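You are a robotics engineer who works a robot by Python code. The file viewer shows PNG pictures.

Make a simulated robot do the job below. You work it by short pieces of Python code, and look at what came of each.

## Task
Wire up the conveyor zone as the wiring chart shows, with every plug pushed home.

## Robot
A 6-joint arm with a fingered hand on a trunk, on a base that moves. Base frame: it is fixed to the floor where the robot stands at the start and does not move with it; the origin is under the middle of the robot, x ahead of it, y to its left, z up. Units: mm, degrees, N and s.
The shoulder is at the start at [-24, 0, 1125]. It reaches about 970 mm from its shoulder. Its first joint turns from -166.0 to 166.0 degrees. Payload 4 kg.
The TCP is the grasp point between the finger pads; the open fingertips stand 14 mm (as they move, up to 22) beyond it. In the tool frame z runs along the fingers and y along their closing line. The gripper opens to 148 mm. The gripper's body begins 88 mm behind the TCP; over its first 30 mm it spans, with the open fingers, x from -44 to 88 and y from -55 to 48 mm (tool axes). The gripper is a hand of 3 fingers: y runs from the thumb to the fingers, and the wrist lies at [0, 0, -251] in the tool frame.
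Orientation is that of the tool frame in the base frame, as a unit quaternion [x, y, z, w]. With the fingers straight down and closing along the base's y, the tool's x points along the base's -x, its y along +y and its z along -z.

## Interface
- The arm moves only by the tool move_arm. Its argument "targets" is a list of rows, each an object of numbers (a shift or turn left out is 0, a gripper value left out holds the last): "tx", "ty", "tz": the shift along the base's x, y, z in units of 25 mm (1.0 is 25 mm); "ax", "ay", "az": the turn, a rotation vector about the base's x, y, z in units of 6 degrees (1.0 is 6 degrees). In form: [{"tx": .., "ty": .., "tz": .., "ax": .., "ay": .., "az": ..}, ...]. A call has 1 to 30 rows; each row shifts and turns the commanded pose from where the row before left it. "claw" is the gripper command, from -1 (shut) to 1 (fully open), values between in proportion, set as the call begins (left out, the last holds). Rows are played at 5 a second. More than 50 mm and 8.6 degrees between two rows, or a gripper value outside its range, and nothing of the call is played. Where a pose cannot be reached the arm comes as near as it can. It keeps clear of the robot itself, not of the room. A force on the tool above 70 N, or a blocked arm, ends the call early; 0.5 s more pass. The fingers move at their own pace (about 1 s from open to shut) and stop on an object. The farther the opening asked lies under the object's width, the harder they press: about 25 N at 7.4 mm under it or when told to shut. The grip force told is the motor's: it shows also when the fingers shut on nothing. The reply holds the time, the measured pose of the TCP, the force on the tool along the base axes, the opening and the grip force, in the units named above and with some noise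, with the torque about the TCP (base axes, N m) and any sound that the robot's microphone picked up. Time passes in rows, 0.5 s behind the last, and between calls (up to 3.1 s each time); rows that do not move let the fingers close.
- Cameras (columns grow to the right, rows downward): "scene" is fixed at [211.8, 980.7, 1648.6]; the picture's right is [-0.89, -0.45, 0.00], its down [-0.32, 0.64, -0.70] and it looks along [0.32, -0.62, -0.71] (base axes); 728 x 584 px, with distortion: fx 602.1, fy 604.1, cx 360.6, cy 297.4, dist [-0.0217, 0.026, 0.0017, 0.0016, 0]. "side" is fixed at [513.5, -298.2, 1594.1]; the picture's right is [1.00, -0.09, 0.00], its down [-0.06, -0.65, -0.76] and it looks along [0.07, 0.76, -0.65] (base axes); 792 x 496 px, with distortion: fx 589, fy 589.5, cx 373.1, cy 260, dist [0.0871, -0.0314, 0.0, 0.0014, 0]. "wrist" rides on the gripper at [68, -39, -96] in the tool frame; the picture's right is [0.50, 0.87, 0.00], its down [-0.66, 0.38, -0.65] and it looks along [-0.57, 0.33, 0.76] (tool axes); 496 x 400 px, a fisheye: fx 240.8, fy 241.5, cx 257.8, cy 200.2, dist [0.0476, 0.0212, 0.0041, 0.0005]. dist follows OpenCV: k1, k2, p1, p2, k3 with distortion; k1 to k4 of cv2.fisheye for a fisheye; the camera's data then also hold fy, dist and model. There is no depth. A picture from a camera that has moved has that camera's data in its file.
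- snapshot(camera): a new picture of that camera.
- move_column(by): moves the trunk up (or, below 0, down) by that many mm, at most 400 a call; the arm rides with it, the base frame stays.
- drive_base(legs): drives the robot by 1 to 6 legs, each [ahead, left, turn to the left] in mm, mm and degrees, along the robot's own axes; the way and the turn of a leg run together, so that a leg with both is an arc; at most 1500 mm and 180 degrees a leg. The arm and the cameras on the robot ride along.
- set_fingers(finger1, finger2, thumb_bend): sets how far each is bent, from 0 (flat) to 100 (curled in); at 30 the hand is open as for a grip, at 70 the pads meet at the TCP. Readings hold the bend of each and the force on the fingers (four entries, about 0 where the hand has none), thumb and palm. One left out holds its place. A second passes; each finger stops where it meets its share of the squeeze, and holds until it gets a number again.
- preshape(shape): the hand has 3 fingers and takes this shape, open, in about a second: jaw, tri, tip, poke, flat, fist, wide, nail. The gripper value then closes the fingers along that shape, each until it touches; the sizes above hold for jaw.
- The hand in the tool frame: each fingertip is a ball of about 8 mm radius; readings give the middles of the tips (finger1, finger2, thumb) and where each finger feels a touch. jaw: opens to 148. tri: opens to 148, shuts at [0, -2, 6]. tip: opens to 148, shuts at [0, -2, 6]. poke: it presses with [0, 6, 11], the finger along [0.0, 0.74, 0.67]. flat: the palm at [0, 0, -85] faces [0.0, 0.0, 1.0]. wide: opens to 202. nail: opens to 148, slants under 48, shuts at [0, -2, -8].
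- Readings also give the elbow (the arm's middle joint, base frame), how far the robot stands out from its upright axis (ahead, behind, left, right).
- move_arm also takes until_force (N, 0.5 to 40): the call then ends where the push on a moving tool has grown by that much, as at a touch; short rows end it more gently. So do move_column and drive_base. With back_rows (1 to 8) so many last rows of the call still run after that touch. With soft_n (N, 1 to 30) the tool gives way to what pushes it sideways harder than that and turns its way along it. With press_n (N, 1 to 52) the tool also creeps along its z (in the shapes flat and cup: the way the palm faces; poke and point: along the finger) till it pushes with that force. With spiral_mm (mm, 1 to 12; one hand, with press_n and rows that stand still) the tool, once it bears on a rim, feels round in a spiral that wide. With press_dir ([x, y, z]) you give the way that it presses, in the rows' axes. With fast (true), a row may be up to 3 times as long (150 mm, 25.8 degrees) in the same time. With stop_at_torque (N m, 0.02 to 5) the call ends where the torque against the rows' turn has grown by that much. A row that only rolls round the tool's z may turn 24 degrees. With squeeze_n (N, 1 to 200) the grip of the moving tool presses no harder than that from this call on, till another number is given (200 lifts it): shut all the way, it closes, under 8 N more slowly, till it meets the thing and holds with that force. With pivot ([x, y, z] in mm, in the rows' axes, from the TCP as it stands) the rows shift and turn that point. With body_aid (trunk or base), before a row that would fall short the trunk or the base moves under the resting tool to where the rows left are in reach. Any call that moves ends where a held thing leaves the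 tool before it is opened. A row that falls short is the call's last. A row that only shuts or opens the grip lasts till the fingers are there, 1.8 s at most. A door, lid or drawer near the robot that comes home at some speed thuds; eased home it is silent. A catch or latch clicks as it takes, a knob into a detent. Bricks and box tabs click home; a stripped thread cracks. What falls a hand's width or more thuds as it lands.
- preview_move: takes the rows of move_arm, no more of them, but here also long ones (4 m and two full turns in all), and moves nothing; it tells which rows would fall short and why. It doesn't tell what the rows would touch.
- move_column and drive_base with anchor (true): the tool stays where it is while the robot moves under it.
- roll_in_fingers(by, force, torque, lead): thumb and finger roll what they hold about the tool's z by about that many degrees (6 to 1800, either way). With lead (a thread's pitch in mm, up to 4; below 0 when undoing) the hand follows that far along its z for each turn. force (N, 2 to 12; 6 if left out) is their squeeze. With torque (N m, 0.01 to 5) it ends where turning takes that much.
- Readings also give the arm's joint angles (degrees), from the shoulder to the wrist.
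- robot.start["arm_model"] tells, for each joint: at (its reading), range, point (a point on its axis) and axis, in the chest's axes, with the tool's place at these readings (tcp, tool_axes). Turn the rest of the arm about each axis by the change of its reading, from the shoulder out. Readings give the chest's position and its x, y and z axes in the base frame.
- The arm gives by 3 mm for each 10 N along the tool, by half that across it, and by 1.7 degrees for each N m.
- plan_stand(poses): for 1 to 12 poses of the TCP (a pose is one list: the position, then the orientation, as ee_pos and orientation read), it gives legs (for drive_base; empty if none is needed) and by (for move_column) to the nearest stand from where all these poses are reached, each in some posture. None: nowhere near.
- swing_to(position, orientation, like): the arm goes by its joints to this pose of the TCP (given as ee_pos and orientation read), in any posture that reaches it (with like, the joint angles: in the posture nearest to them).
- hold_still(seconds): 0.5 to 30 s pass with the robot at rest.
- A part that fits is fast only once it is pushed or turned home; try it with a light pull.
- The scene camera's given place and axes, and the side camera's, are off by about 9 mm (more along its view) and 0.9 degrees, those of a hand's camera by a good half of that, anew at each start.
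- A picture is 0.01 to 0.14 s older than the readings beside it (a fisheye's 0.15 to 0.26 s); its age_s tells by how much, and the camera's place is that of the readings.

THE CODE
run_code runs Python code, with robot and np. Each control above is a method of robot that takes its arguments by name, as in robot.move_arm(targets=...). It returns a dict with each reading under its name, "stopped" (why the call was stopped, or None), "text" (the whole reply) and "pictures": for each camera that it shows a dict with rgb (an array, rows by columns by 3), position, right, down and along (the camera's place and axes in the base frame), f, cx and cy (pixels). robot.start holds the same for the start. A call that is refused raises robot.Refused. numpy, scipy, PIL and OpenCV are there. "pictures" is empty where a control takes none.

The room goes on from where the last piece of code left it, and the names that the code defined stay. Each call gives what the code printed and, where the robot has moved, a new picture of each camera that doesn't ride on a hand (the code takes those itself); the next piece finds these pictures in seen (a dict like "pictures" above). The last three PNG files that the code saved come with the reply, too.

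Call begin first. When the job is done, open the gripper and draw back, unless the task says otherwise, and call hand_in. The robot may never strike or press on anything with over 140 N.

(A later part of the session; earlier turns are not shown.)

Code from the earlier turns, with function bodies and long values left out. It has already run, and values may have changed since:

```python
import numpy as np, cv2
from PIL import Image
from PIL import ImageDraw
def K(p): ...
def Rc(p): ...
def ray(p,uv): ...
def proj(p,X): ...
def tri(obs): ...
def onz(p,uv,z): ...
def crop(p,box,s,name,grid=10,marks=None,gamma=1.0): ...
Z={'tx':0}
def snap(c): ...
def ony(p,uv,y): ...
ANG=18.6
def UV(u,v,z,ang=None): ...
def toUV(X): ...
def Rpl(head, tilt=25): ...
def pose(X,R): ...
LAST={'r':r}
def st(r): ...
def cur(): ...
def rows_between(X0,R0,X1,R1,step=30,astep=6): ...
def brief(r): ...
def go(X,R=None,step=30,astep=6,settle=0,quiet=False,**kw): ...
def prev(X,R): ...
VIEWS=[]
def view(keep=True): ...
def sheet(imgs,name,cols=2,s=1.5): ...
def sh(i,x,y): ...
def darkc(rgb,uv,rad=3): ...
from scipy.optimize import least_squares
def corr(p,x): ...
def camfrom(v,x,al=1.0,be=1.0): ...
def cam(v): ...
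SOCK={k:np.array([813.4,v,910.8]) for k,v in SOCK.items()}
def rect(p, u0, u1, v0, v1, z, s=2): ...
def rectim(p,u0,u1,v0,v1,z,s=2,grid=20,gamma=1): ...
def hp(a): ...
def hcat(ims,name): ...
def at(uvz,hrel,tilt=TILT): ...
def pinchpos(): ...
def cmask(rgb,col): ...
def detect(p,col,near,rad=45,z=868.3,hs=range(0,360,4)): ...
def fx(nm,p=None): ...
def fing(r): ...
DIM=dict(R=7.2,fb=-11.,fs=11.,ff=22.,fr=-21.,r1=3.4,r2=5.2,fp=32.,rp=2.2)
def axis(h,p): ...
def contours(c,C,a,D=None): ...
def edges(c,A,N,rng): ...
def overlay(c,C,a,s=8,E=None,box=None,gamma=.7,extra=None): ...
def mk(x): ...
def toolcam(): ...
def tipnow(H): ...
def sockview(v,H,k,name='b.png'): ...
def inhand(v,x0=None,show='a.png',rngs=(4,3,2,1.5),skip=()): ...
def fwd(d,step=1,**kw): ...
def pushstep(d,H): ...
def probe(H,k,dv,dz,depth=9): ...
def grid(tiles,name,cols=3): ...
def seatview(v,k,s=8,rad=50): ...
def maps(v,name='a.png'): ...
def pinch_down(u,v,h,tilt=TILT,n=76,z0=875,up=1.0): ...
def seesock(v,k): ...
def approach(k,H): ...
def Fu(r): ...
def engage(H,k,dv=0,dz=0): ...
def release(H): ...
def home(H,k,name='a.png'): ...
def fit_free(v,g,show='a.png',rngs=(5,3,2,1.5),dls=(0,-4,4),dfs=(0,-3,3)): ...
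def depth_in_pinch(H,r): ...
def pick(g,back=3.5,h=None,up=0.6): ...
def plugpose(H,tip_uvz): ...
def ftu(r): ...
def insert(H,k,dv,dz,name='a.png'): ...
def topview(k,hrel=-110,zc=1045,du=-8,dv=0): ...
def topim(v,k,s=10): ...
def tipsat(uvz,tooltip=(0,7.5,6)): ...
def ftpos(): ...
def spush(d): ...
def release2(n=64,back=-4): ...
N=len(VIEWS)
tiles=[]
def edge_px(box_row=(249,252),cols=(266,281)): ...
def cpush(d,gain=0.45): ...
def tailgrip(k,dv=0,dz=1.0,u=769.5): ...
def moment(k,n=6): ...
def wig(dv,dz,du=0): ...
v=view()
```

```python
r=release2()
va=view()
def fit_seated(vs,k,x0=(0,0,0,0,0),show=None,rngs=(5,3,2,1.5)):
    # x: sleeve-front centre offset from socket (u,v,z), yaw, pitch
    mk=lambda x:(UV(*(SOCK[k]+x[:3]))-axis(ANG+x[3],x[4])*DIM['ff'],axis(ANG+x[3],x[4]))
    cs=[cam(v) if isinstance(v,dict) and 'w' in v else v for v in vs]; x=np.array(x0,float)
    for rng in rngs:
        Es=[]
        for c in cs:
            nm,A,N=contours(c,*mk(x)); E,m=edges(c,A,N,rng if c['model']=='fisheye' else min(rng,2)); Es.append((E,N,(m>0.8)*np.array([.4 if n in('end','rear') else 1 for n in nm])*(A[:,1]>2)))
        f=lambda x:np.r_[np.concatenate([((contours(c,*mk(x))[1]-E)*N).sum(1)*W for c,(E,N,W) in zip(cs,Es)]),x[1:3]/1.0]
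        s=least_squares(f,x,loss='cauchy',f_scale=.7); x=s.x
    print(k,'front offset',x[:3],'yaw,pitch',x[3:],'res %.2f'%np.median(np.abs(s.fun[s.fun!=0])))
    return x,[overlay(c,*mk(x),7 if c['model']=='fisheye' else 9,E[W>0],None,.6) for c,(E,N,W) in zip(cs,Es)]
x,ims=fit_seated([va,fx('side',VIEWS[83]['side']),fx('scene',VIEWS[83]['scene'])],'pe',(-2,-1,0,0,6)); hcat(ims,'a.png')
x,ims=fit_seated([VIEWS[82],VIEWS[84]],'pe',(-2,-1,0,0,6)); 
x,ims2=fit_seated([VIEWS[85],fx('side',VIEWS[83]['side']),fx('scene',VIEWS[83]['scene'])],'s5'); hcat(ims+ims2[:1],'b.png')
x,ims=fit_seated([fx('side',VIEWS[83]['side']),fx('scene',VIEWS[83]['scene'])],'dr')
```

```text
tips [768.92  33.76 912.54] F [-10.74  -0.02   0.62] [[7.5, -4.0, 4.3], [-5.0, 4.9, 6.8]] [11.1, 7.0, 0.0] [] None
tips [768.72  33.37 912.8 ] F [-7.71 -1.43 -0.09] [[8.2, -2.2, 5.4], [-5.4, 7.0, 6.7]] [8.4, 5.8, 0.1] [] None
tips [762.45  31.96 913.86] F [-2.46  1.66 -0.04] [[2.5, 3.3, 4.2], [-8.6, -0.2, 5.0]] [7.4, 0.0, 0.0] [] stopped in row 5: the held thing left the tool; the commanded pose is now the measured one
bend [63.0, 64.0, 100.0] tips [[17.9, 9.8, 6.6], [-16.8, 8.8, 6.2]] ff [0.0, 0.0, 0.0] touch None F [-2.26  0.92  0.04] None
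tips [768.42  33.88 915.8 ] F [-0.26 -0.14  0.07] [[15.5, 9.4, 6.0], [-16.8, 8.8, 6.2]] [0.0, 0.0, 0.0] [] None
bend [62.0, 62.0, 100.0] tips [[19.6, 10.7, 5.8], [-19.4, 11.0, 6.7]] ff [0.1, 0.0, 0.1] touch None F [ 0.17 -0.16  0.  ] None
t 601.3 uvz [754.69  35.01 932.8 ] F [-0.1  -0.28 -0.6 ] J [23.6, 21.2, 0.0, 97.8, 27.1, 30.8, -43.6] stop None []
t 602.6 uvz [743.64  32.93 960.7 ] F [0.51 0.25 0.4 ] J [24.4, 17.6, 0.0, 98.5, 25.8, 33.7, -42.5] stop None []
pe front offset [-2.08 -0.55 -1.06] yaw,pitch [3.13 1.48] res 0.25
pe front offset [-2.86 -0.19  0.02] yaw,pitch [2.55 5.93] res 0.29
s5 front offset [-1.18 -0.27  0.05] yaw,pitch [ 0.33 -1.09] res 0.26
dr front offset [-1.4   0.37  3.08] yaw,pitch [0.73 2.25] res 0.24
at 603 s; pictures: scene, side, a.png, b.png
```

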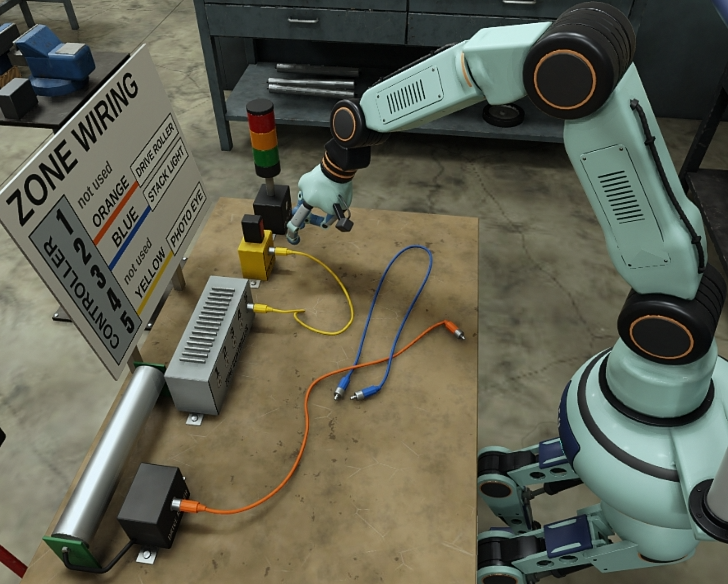

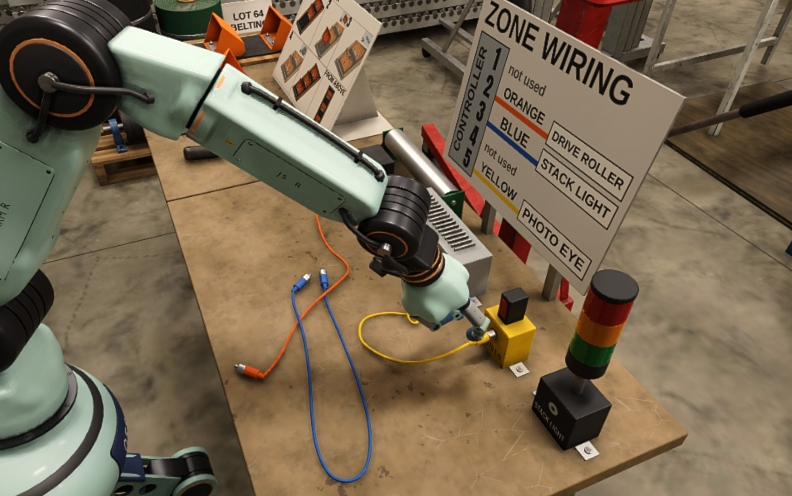

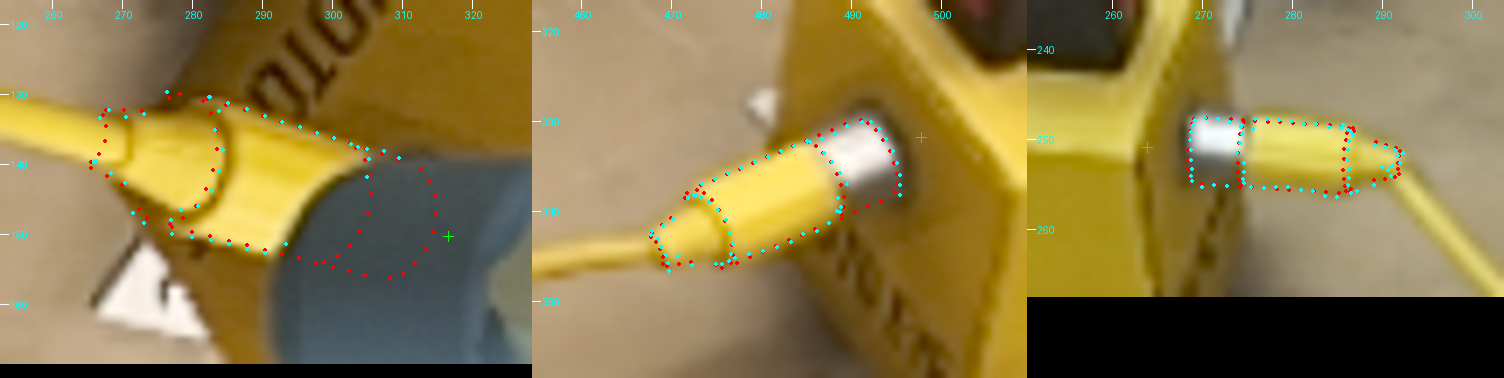

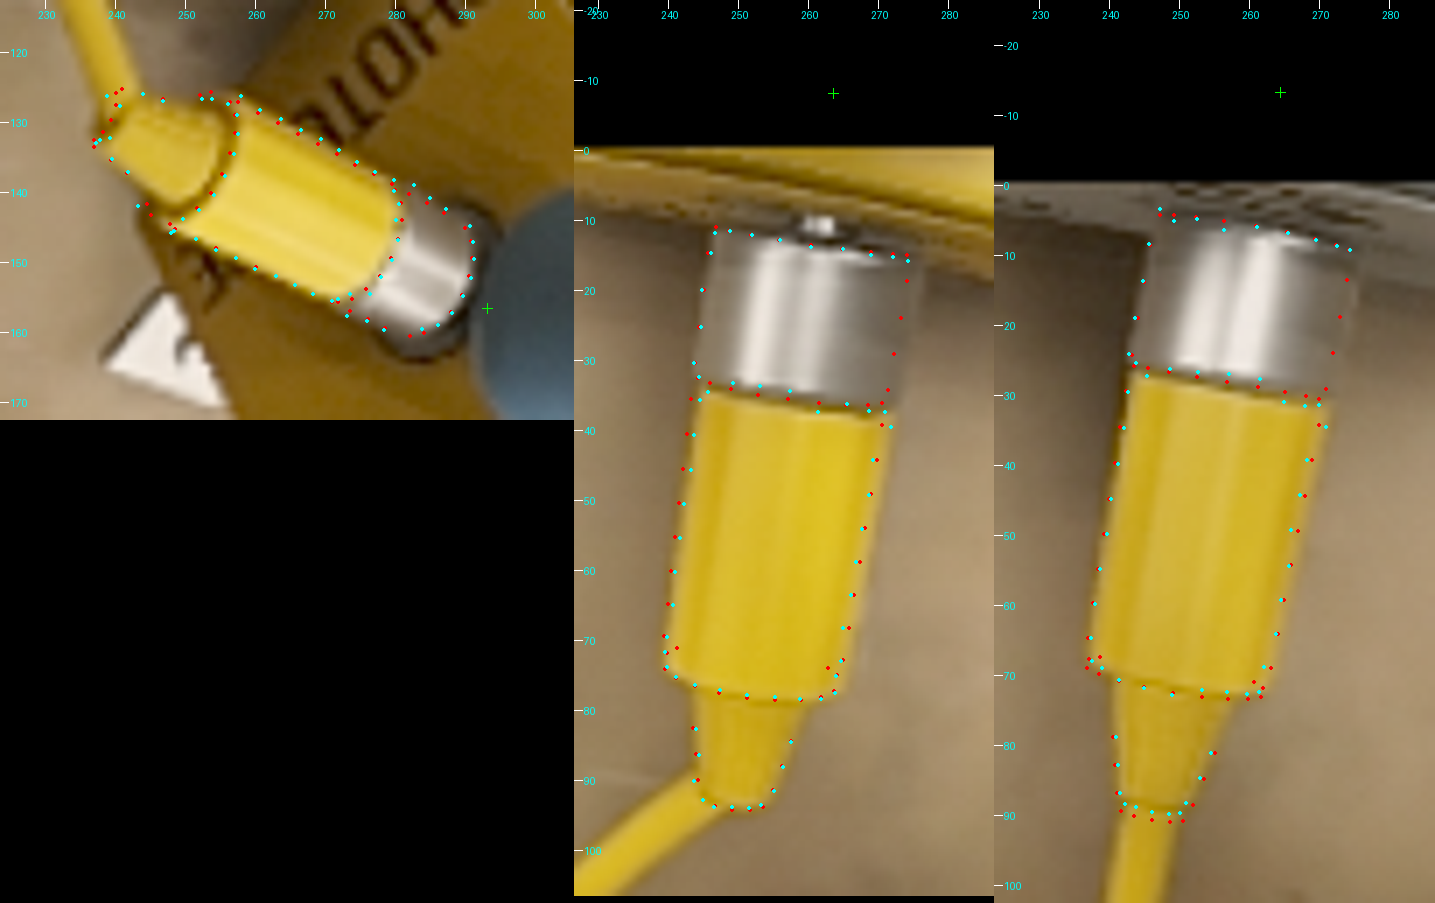

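```python
def sockM(r,k,dv=-0.8):
    F=np.array(r.get('mean force',r['contact_force'])); X,R=cur()
    return toUV(F),toUV(np.array(r['torque'])*1000+np.cross(X-UV(*(SOCK[k]+[3,dv,0])),F))
def mv(du,dv,dz,k='pe',n=4):
    s=UV(du,dv,dz)/2/25
    r=st(robot.move_arm(targets=[{'tx':float(s[0]),'ty':float(s[1]),'tz':float(s[2])}]*2+[Z]*n))
    F,M=sockM(r,k); print('mv',np.round([du,dv,dz],1),'tips',ftpos(),'F',F,'M',M.round(),r['finger forces'][:3],[l for l in r['text'].split('\n') if 'heard' in l],r['stopped']); return r
r=st(robot.set_fingers(finger1=63,finger2=63))
r=go(*tipsat((786.5,34.2,935)),step=12,settle=1,quiet=True)
r=go(*tipsat((786.5,34.2,908.8)),step=3,until_force=3,quiet=True); print(ftpos())
r=st(robot.set_fingers(finger1=69,finger2=69)); fing(r)
r=mv(2.5,0,0)
r=st(robot.set_fingers(finger1=75,finger2=75)); fing(r)
r=mv(3,0,0)
r=st(robot.set_fingers(finger1=82,finger2=82)); fing(r)
r=mv(2,0,0)
v=view(); fing(v['r']); Hp=inhand(v,[0,2,4,0,3],rngs=(7,5,3,2,1.5)); print(tipnow(Hp),depth_in_pinch(Hp,v['r']))
```

```text
[790.84  34.26 911.8 ]
bend [66.0, 66.0, 100.0] tips [[12.9, 5.4, 8.1], [-12.2, 4.2, 8.2]] ff [10.2, 9.3, 0.0] touch [[6.5, 5.4, 7.7], [-7.3, 4.6, 6.8], None] F [1.39 0.45 0.94] None
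mv [2.5 0.  0. ] tips [787.47  34.58 905.97] F [0.23 1.5  0.64] M [  5.  43. -25.] [11.5, 9.8, 0.0] [] None
bend [66.0, 68.0, 100.0] tips [[12.5, 4.0, 7.1], [-11.2, 3.2, 7.4]] ff [8.7, 7.9, 0.0] touch [[7.5, 4.0, 6.9], [-6.3, 4.5, 5.4], None] F [1.32 1.21 0.99] None
mv [3 0 0] tips [787.9   34.33 906.28] F [-0.85 -0.04  0.28] M [28. -1. 31.] [8.2, 8.1, 0.0] [] None
bend [68.0, 69.0, 100.0] tips [[13.2, 2.9, 6.8], [-10.9, 1.0, 6.7]] ff [9.3, 8.9, 0.0] touch [[7.9, 1.5, 6.2], [-5.9, 0.3, 4.3], None] F [0.75 0.22 0.7 ] None
mv [2 0 0] tips [787.16  34.79 906.6 ] F [-1.01  1.01  0.12] M [ 28. -38.   5.] [9.7, 8.5, 0.0] [] None
bend [68.0, 69.0, 100.0] tips [[13.6, 1.0, 6.5], [-11.1, -0.1, 4.3]] ff [9.6, 8.5, 0.1] touch [[7.8, 1.4, 5.7], [-6.0, 1.3, 5.3], None] F [-1.41  1.2   0.18] None
C [1.12 3.57 4.07] yaw,pitch [1.77 3.63] tip [ 2.11 33.36 15.73] mid [0.9  1.35 5.5 ] res 0.30 n 51
(array([821.34,  35.89, 911.18]), array([1.  , 0.04, 0.06])) plug axis -2.4 below the tips, pinch 2.4 behind body middle
at 615 s; pictures: scene, side, a.png
```

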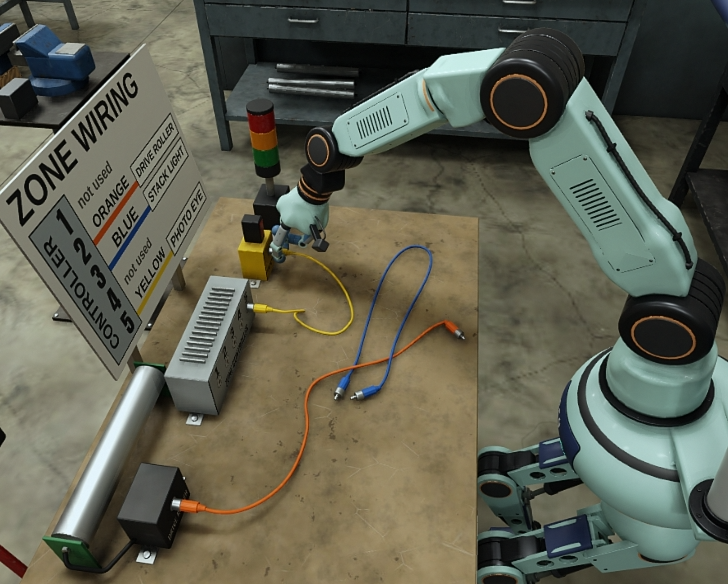

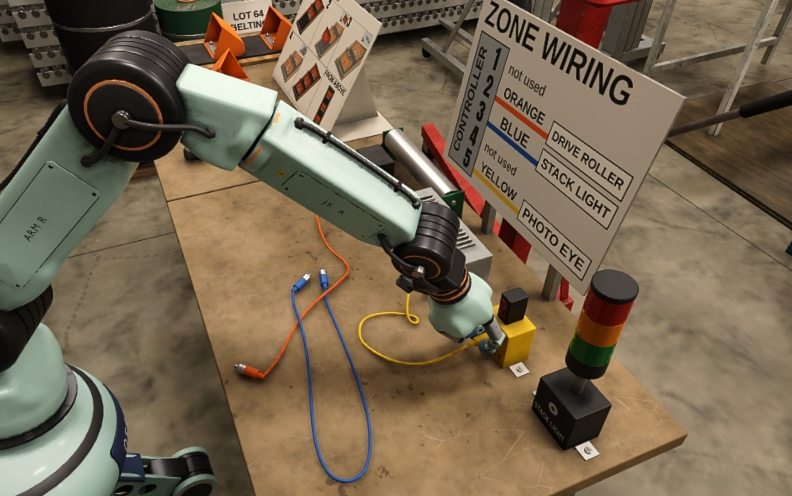

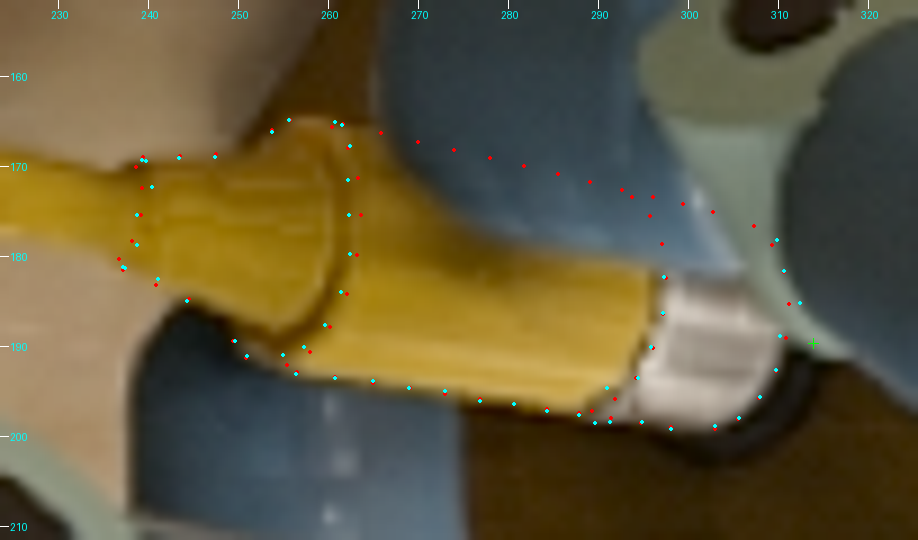

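```python
r=mv(1,0.8,2.0)
tiles=[]
for i in range(10):
    F,M=sockM(LAST['r'],'pe')
    dz=float(np.clip(M[1]/28*0.4,-1,1)); dv=float(np.clip(-M[2]/28*0.4,-1,1))
    r=mv(2,dv,dz)
    if i==2: r=st(robot.set_fingers(finger1=82,finger2=82))
    vv=view(); tiles.append(crop(cam(vv),(220,145,320,210),5,None,10,None,.45))
    if Fu(r)<-14: break
grid(tiles[-8:],'a.png',4)
Hp=inhand(vv,Hp['x']+[0,-8,-3,0,0],show='b.png',rngs=(7,5,3,2,1.5)); print(tipnow(Hp))
```

```text
mv [1.  0.8 2. ] tips [787.04  33.54 909.89] F [-2.43  0.21 -0.59] M [ 35. -50.  -1.] [9.4, 9.1, 0.1] [] None
mv [ 2.   0.  -0.7] tips [787.99  35.37 907.2 ] F [-3.94  0.63  0.37] M [ 25.  82. -48.] [9.6, 9.2, 0.1] [] None
mv [2.  0.2 1. ] tips [789.7   33.9  907.98] F [-6.07  0.09 -0.36] M [ 13. -21.   1.] [9.8, 9.5, 0.0] [] None
mv [ 2.  -0.2 -0.5] tips [788.62  34.2  908.19] F [-7.15  0.24 -0.14] M [-4. 27. 26.] [10.1, 9.5, 0.1] [] None
mv [ 2.   0.1 -0.4] tips [788.97  35.02 909.15] F [-8.34  0.13  0.24] M [ 12. -13. -42.] [13.0, 12.9, 0.0] [] None
mv [ 2.  -0.3  0.3] tips [789.23  34.26 908.72] F [-9.81  0.4  -0.1 ] M [ 37. -16.  -4.] [13.2, 12.9, 0.0] [] None
mv [ 2.  -0.7  0.3] tips [789.36  35.71 908.45] F [-12.24   0.99  -0.71] M [ 16. -27. -45.] [13.5, 12.7, 0.1] [] None
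mv [ 2.   0.3 -0.2] tips [789.3   34.16 907.7 ] F [-14.54   0.95   0.01] M [ 32. -28. -40.] [14.0, 13.2, 0.0] [] None
C [ 1.55 -5.82  0.08] yaw,pitch [-0.5   0.52] tip [ 1.27 23.3  13.34] mid [ 1.65 -6.85  1.35] res 0.27 n 49
(array([822.34,  34.16, 911.  ]), array([ 1., -0.,  0.]))
at 631 s; pictures: scene, side, a.png, b.png
```

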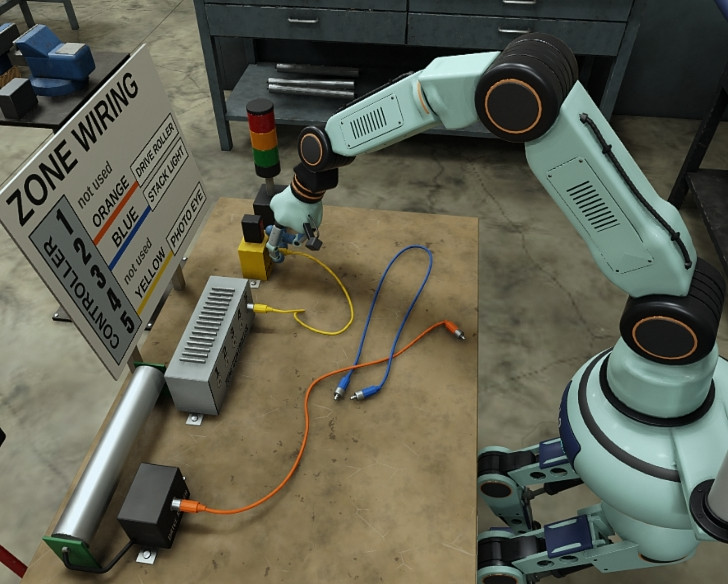

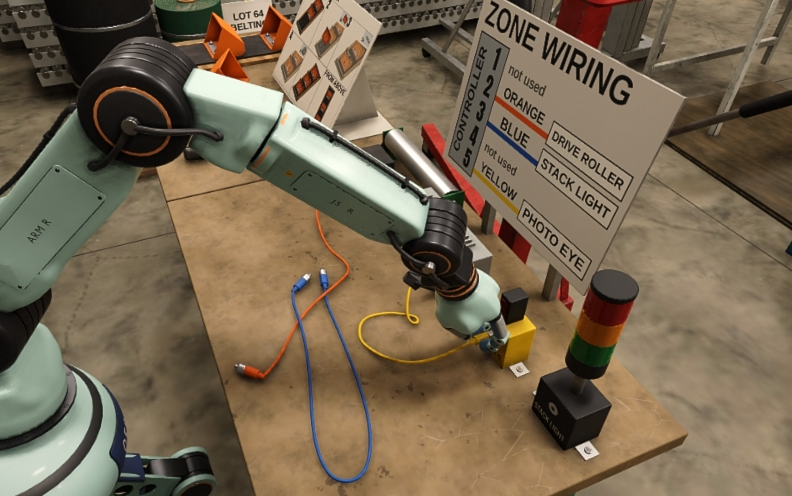

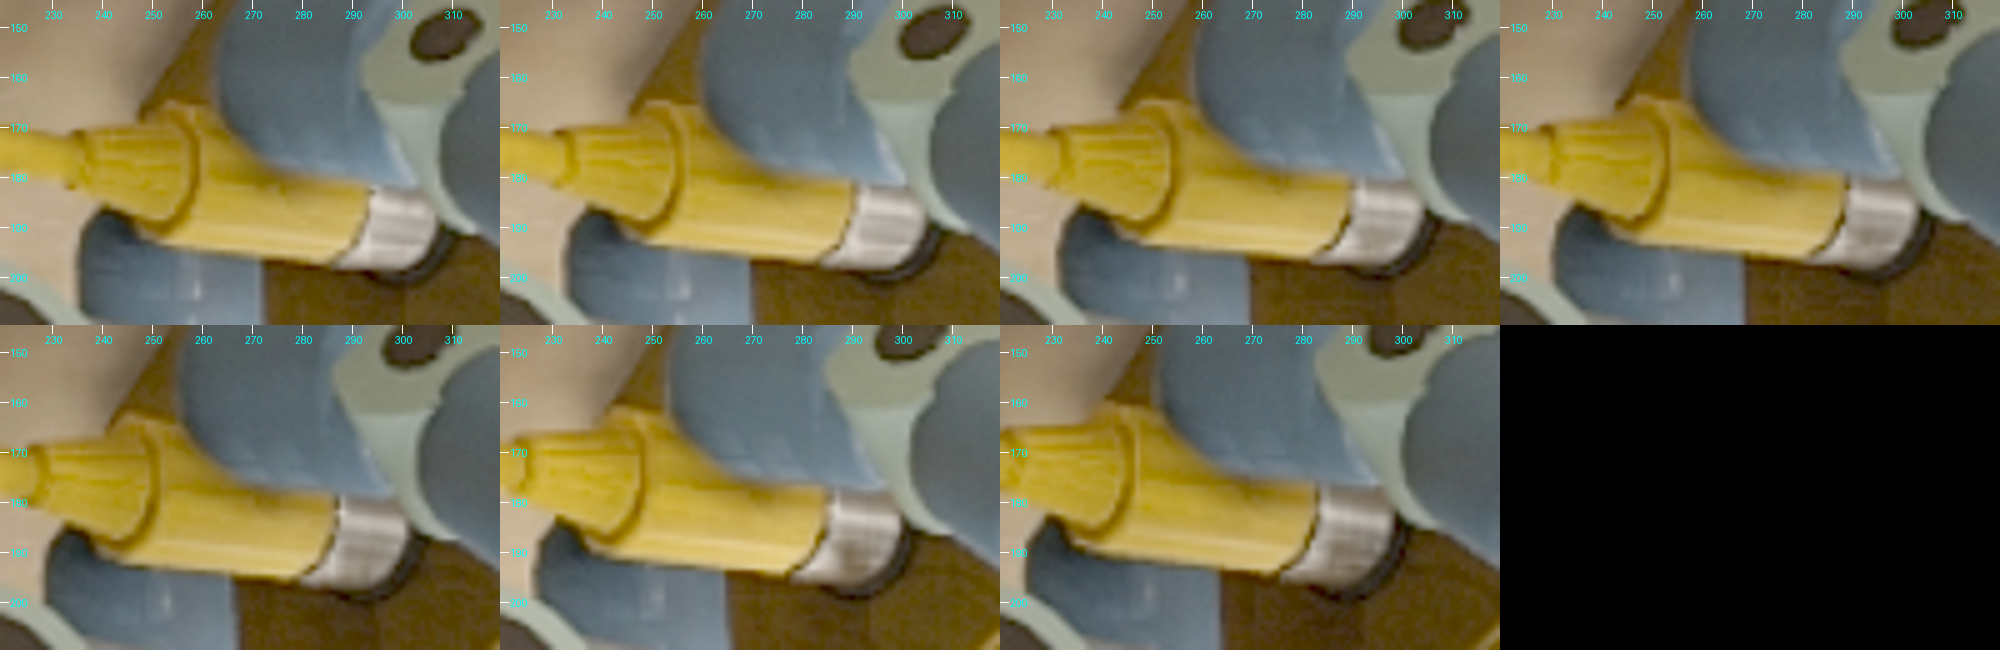

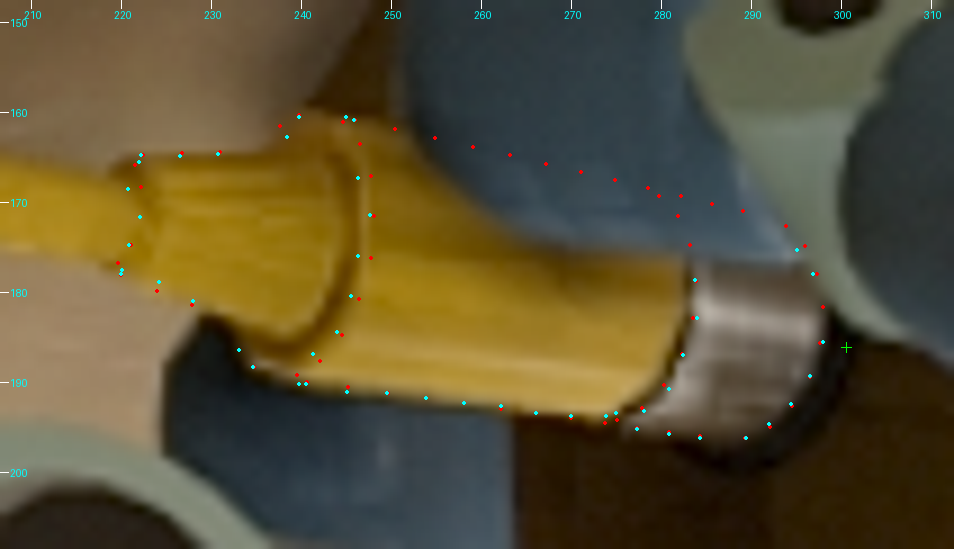

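```python
def release3(k,n=64):
    for i in range(7):
        F,M=sockM(LAST['r'],k)
        if F[0]>-3.5: break
        r=mv(-min(4,max(1.5,(-F[0]-2)*0.45)),float(np.clip(-M[2]/28*0.3,-.6,.6)),float(np.clip(M[1]/28*0.3,-.6,.6)),k)
    r=st(robot.set_fingers(finger1=n,finger2=n)); fing(r)
    r=spush(-5)
    if max(r['finger forces'][:2])>0.6: r=spush(-3)
    r=st(robot.set_fingers(finger1=62,finger2=62)); fing(r)
    X,R=cur(); r=go(X+UV(-4,0,16),step=4,until_force=4)
    if r['stopped']: return r
    X,R=cur(); r=go(X+UV(-16,0,28),step=10)
    return r
r=release3('pe'); va=view()
r=go(*at((700,60,1000),0),step=25,quiet=True)
X,R=topview('pe',du=-6)
r=go(X+UV(-30,0,50),R,step=25,quiet=True); r=go(X,R,step=10)
v1=view(); x,ims=fit_seated([va,v1],'pe',(-1,-1,0,0,0)); hcat([topim(v1,'pe')]+ims,'a.png')
```

```text
mv [-4.   0.1 -0.1] tips [788.65  35.31 908.38] F [-7.53  0.41  0.49] M [-14. -15. -46.] [13.7, 13.4, 0.1] [] None
mv [-2.5  0.5 -0.2] tips [789.21  33.96 908.34] F [-5.53  0.83  0.9 ] M [12. -9. 31.] [13.6, 13.2, 0.1] [] None
mv [-1.6 -0.3 -0.1] tips [788.79  34.58 908.66] F [-3.52  0.3   0.66] M [30.  8.  6.] [13.6, 13.0, 0.0] [] None
mv [-1.5 -0.1  0.1] tips [787.52  35.62 907.64] F [-2.47  0.45  1.08] M [  8.  52. -33.] [13.5, 13.1, 0.1] [] None
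bend [64.0, 64.0, 100.0] tips [[17.5, 8.5, 5.8], [-17.0, 9.4, 5.8]] ff [0.1, 0.0, 0.0] touch None F [-0.86  0.02  0.37] None
tips [798.53  32.89 911.53] F [-0.02 -0.05 -0.14] [[17.2, 9.7, 6.6], [-17.0, 9.4, 5.8]] [0.1, 0.1, 0.1] [] None
bend [62.0, 62.0, 100.0] tips [[19.9, 11.6, 5.8], [-20.2, 11.0, 6.4]] ff [0.0, 0.0, 0.0] touch None F [ 0.03  0.16 -0.03] None
t 641.6 uvz [781.19  34.43 929.7 ] F [-0.09  0.03  0.  ] J [22.4, 24.8, 0.0, 91.9, 24.8, 32.6, -40.5] stop None []
t 642.7 uvz [765.66  33.75 956.7 ] F [ 0.57 -0.51 -0.5 ] J [23.3, 20.8, 0.0, 93.7, 24.2, 34.8, -40.3] stop None []
t 650.4 uvz [736.93  17.04 946.5 ] F [-0.06  0.44  0.2 ] J [21.9, 31.1, 0.0, 72.9, 4.5, 66.2, 86.1] stop None []
pe front offset [-1.03 -0.57 -0.66] yaw,pitch [0.17 0.95] res 0.29
at 651 s; pictures: scene, side, a.png
```

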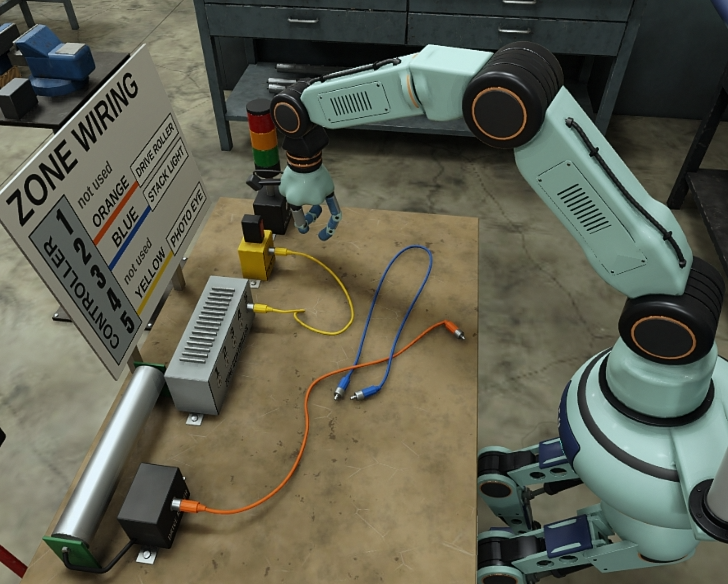

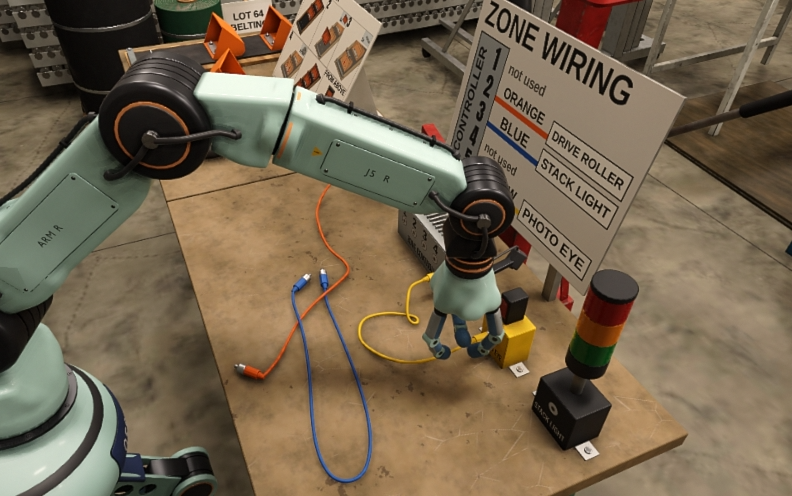

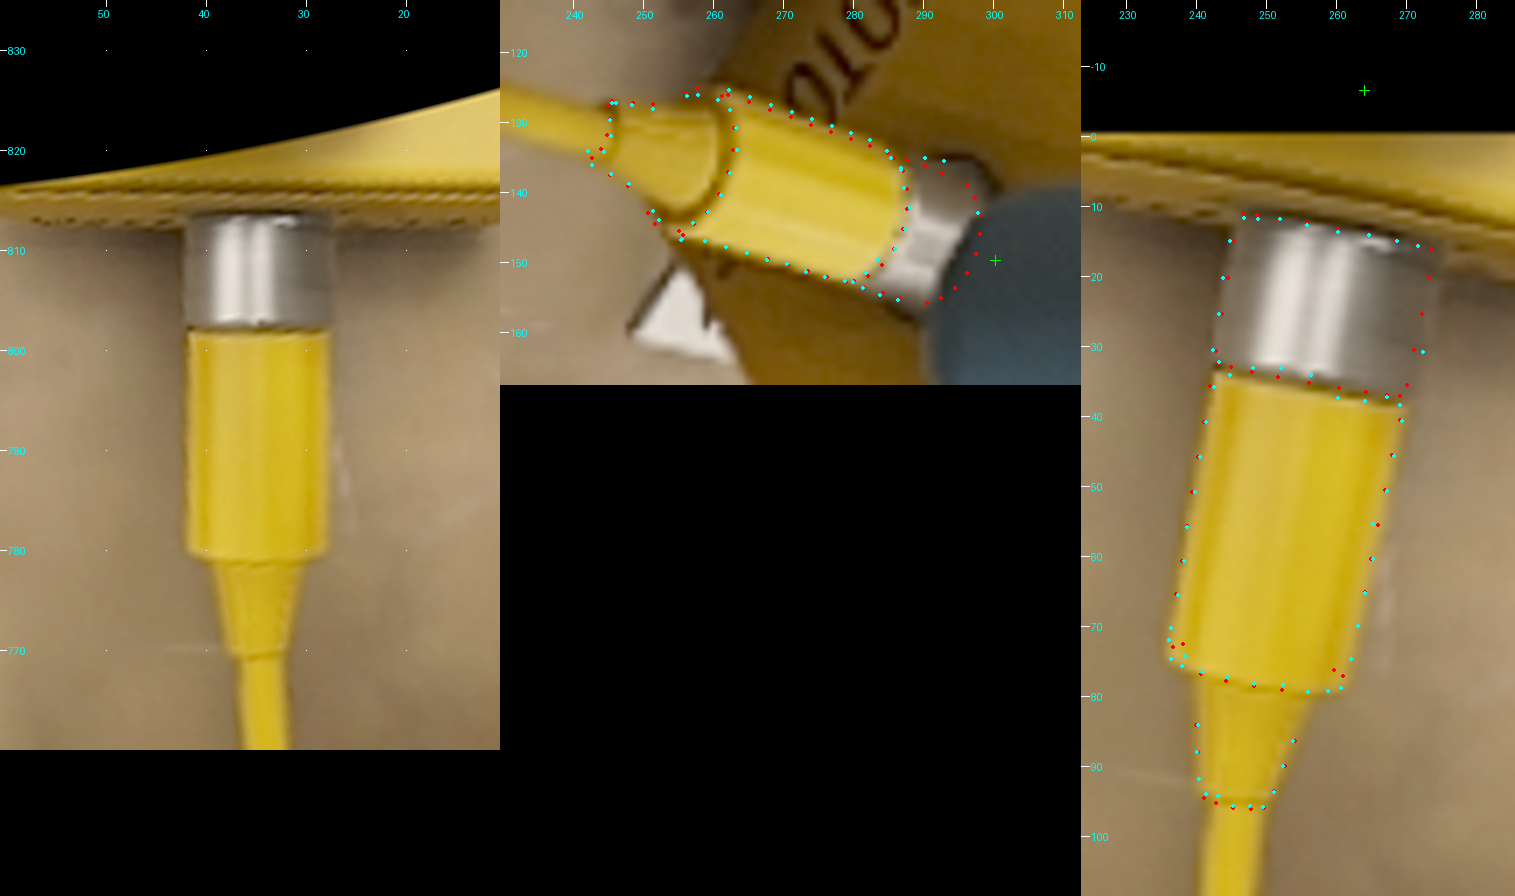

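```python
r=go(UV(690,60,1010),step=25,quiet=True)
r=go(*at((620,250,1000),20),step=25,quiet=True)
r=go(*at((590,304,903),33),step=20)
v=view(); g,q=fit_free(v,(591,305,33),show='b.png')
if q>120:
    r=pick(g); v=view(); H=inhand(v); print(depth_in_pinch(H,v['r']))
```

```text
t 658.7 uvz [580.13 298.56 903.6 ] F [-0.19  0.06 -0.7 ] J [-2.0, 0.1, 0.0, 137.4, 49.9, 15.7, -77.8] stop None []
free fit [588.16 303.32  33.29] res 0.26 q 197
touch at [585.28 299.35 869.78] [0.0, 1.1] True
bend [71.0, 67.0, 100.0] tips [[9.0, -0.2, 2.4], [-14.3, 6.1, 4.9]] ff [9.2, 9.5, 0.0] touch [[4.4, 0.2, 6.1], [-9.2, 4.0, 6.9], None] F [0.58 0.53 3.28] None
bend [71.0, 67.0, 100.0] tips [[10.2, -0.7, 2.3], [-12.9, 4.8, 5.5]] ff [8.6, 9.0, 0.0] touch [[5.4, -0.3, 5.3], [-10.4, 3.0, 5.5], None] F [ 0.22 -0.92  3.5 ] stopped in row 7: the held thing left the tool; the commanded pose is now the measured one
bend [72.0, 67.0, 100.0] tips [[9.2, -2.0, 0.5], [-15.5, 5.1, 3.8]] ff [11.9, 12.3, 0.1] touch [[4.2, -1.4, 5.7], [-9.3, 2.5, 5.3], None] F [0.51 0.3  4.19] None
bend [72.0, 67.0, 100.0] tips [[9.2, -2.0, 0.5], [-15.5, 5.1, 3.8]] ff [11.3, 10.7, 0.1] touch [[3.5, -0.8, 6.1], [-8.8, 3.5, 5.6], None] F [ 0.19 -0.06  0.9 ] None
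C [-2.91  2.07  7.24] yaw,pitch [-3.03 -3.24] tip [-4.6  30.22 22.37] mid [-2.5  1.1  5.5] res 0.37 n 24
plug axis 4.2 below the tips, pinch 2.9 behind body middle
at 670 s; pictures: scene, side, b.png, a.png
```

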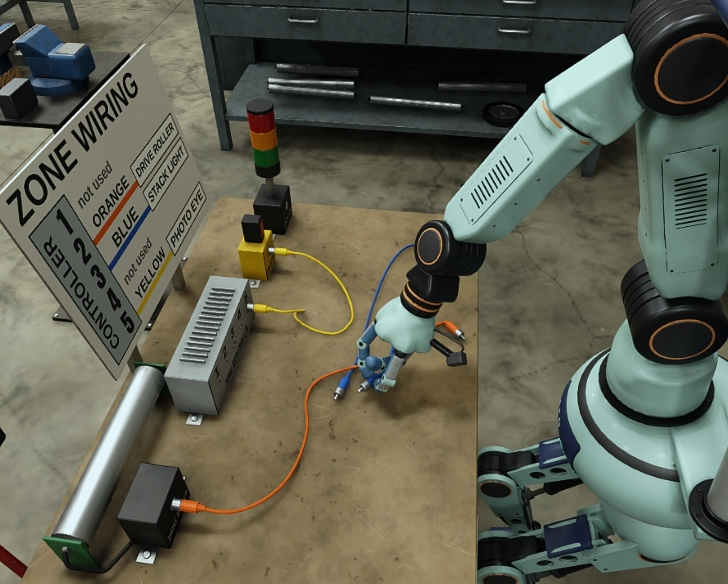

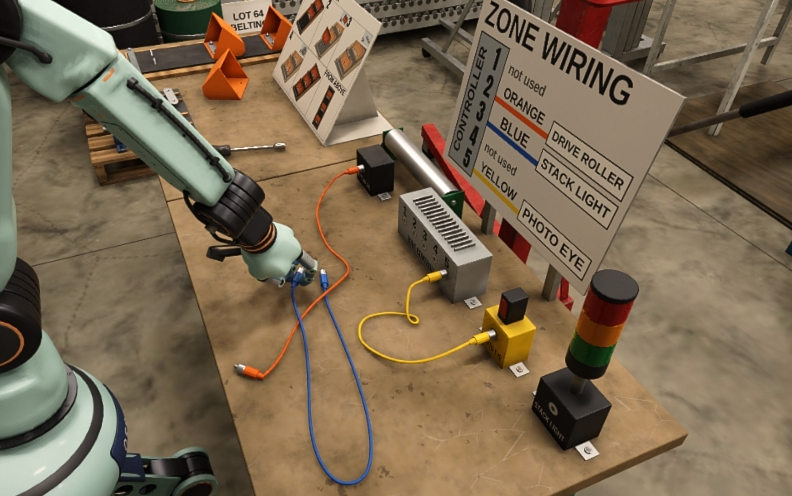

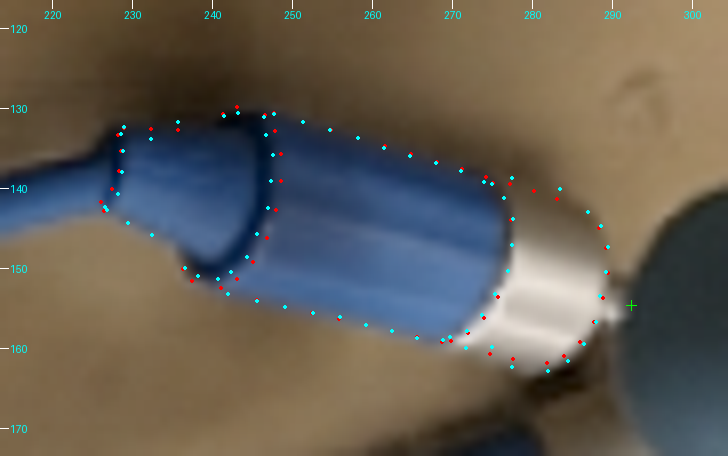

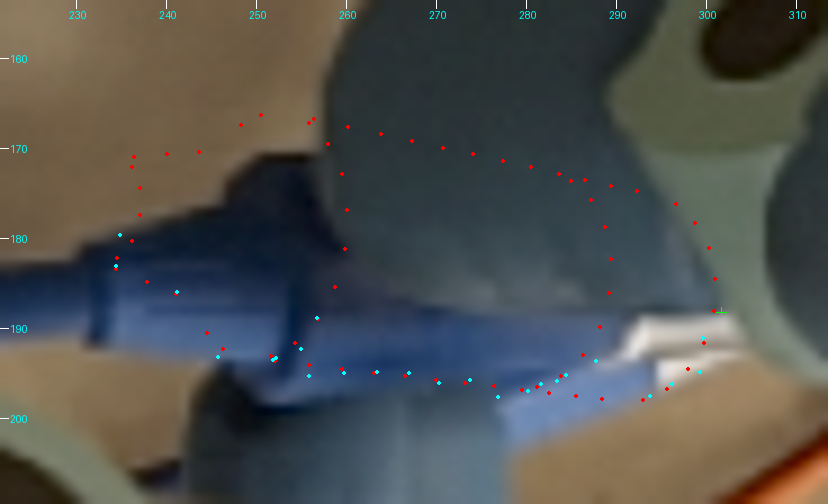

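```python
r=go(*at((570,240,980),25),step=15); fing(r)
r=go(*at((600,40,990),10),step=15); fing(r)
r=go(*at((700,-90,930),-10),step=12); fing(r)
r=go(*at((720,-100,882),-10),step=10)
r=st(robot.move_arm(targets=[{'tz':-0.06}]*12,until_force=3)); print(pinchpos()); fing(r)
r=st(robot.move_arm(targets=[{'tz':0.04}]))
r=st(robot.set_fingers(finger1=62,finger2=61)); fing(r)
v=view(); p_=pinchpos()
d=detect(fx('side',v['side']),'b',p_[:2],15); print(d)
g,q=fit_free(v,(p_[0],p_[1]-2,0),show='b.png')
Image.fromarray(v['w']['rgb']).resize((992,800),Image.BICUBIC).save('a.png')
```

```text
t 671.6 uvz [561.54 234.23 980.5 ] F [ 0.53 -0.92  0.1 ] J [9.2, -12.6, 0.0, 136.0, 33.0, 29.1, -61.0] stop None []
bend [72.0, 67.0, 100.0] tips [[9.2, -2.0, 0.5], [-15.5, 5.1, 3.8]] ff [11.2, 10.7, 0.1] touch [[3.2, -1.1, 6.0], [-9.8, 2.6, 5.8], None] F [ 0.53 -0.92  0.1 ] None
t 674.8 uvz [590.67  37.35 992.  ] F [ 1.11  0.47 -1.7 ] J [36.9, -0.4, 0.0, 121.1, 39.1, 39.4, -74.0] stop None []
bend [72.0, 67.0, 100.0] tips [[9.2, -2.0, 0.5], [-15.5, 5.1, 3.8]] ff [11.3, 10.6, 0.1] touch [[3.6, -0.4, 6.1], [-9.2, 3.3, 5.2], None] F [ 1.11  0.47 -1.7 ] None
t 678.2 uvz [688.78 -88.09 933.4 ] F [0.57 0.12 1.  ] J [37.7, 21.9, 0.0, 98.8, 33.4, 32.7, -52.1] stop None []
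bend [72.0, 67.0, 100.0] tips [[9.2, -2.0, 0.5], [-15.5, 5.1, 3.8]] ff [11.2, 10.5, 0.0] touch [[4.4, -0.6, 6.1], [-8.6, 3.3, 4.9], None] F [0.57 0.12 1.  ] None
t 679.8 uvz [709.75 -96.31 883.6 ] F [-0.28  1.04  0.3 ] J [36.4, 28.9, 0.0, 95.7, 36.0, 28.6, -53.9] stop None []
[721.25 -98.13 870.53]
bend [72.0, 67.0, 100.0] tips [[9.2, -2.0, 0.5], [-15.5, 5.1, 3.8]] ff [11.7, 10.9, 0.1] touch [[3.8, -1.2, 5.8], [-8.8, 2.9, 4.8], None] F [-0.76  0.26  0.9 ] stopped in row 9: the force on the tool changed by as much as was asked; the commanded pose now lies on the row's line, as far along as the tool got
bend [62.0, 61.0, 100.0] tips [[19.7, 11.7, 6.0], [-22.2, 12.0, 6.1]] ff [0.0, 0.0, 0.1] touch None F [-0.03 -0.04 -0.05] None
(0.8817460536956787, np.float64(712.1213682351838), np.float64(-99.18841362629806), 0)
free fit [717.45 -97.64   4.46] res 0.49 q 142
at 684 s; pictures: scene, side, b.png, a.png
```

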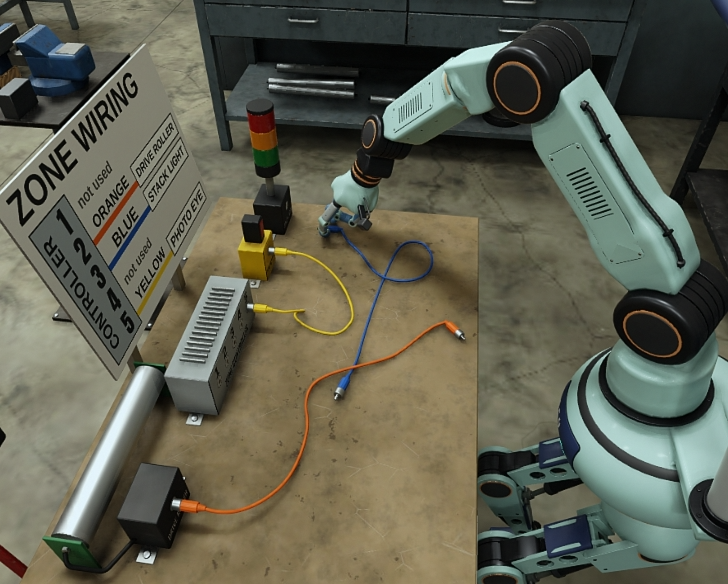

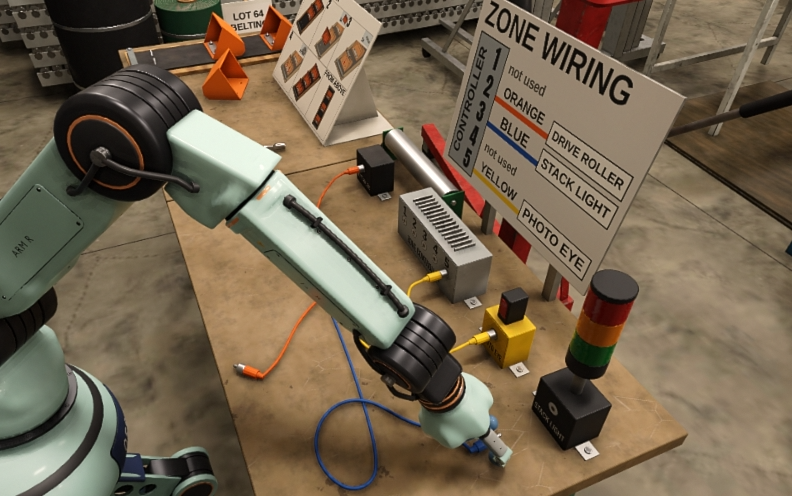

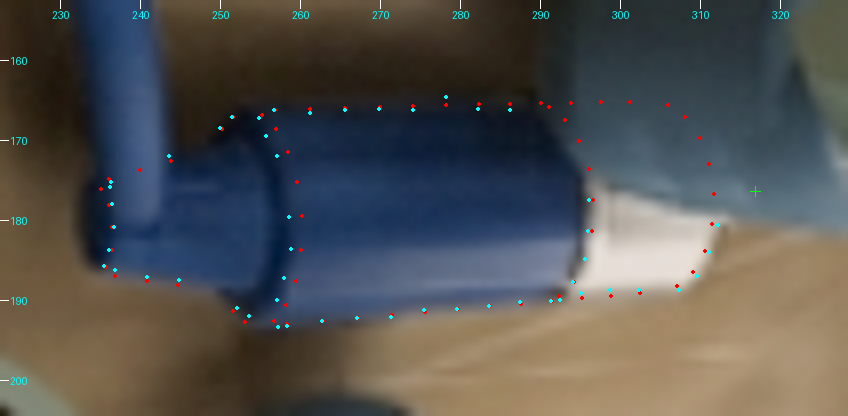

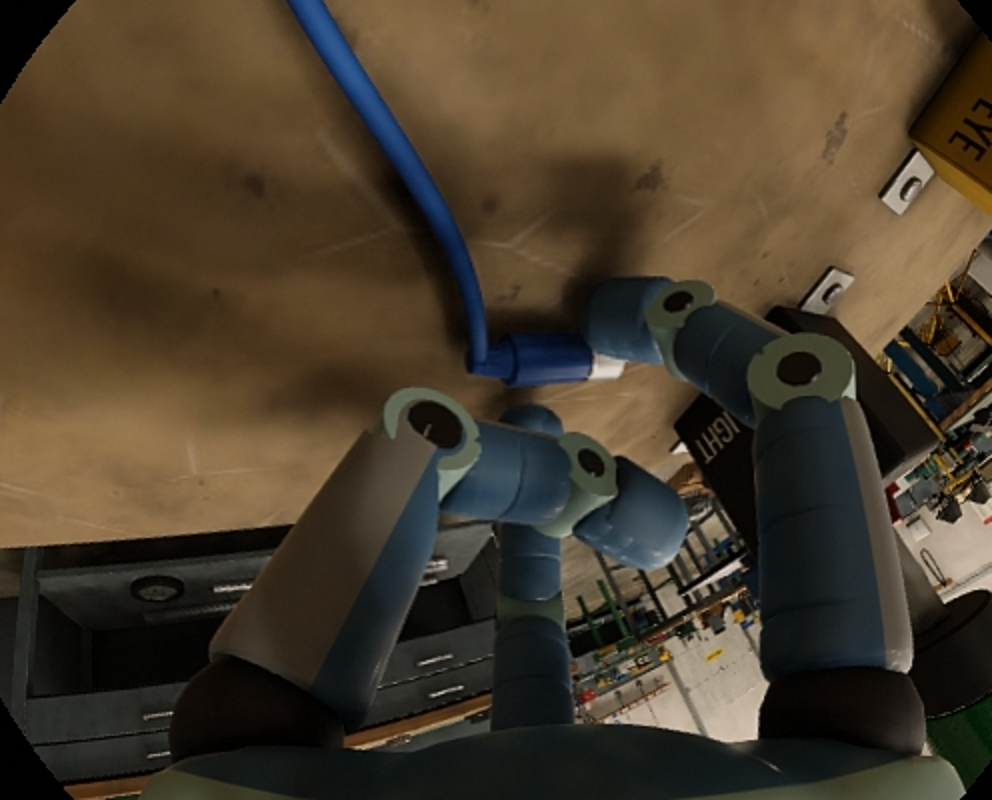

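```python
def pick(g,back=3.5,h=None,up=1.2):
    hh=np.radians(g[2]); u,v_=g[0]-back*np.cos(hh),g[1]-back*np.sin(hh); h=g[2] if h is None else h
    r=go(*at((u,v_,875),h),step=8,quiet=True,settle=1)
    if max(abs(b-62) for b in r['bend'][:2])>0: r=st(robot.set_fingers(finger1=62,finger2=62))
    r=st(robot.move_arm(targets=[{'tz':-0.04}]*10,until_force=3)); print('touch at',pinchpos(),r['finger forces'][:2],bool(r['stopped']))
    r=st(robot.move_arm(targets=[{'tz':up/25},Z]))
    r=st(robot.set_fingers(finger1=76,finger2=76)); fing(r)
    r=st(robot.move_arm(targets=[{'tz':-0.04}]*4)); 
    r=st(robot.set_fingers(finger1=80,finger2=80)); fing(r)
    r=st(robot.move_arm(targets=[{'tz':0.15}]*6)); fing(r)
    return r
v=view(); g,q=fit_free(v,g,show=None,dls=(0,),dfs=(0,-2))
r=pick(g); v=view(); H=inhand(v,rngs=(6,4,3,2,1.5)); print(depth_in_pinch(H,v['r']))
```

```text
free fit [717.46 -97.43   3.86] res 0.35 q 132
touch at [712.42 -99.64 869.54] [0.1, 2.3] True
bend [70.0, 69.0, 100.0] tips [[11.3, 1.9, 2.9], [-11.4, 2.9, 4.3]] ff [9.9, 10.8, 0.0] touch [[5.8, 2.2, 5.3], [-7.0, 2.0, 5.1], None] F [0.7  0.01 2.23] None
bend [70.0, 69.0, 100.0] tips [[11.3, 1.9, 2.9], [-12.0, 3.1, 3.6]] ff [13.2, 14.2, 0.0] touch [[7.5, 1.7, 5.1], [-8.0, 0.8, 6.1], None] F [1.08 0.06 8.56] None
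bend [70.0, 70.0, 100.0] tips [[10.5, 1.3, 1.6], [-12.7, 0.3, 3.2]] ff [9.5, 9.7, 0.1] touch [[5.8, 0.6, 3.5], [-6.4, -0.4, 3.3], None] F [-0.67 -0.41  0.1 ] None
C [-0.71  2.67  6.84] yaw,pitch [ 3.62 -1.45] tip [ 1.31 31.26 21.07] mid [-0.7   0.55  4.15] res 0.23 n 37
plug axis 3.1 below the tips, pinch 3.7 behind body middle
at 695 s; pictures: scene, side, a.png
```

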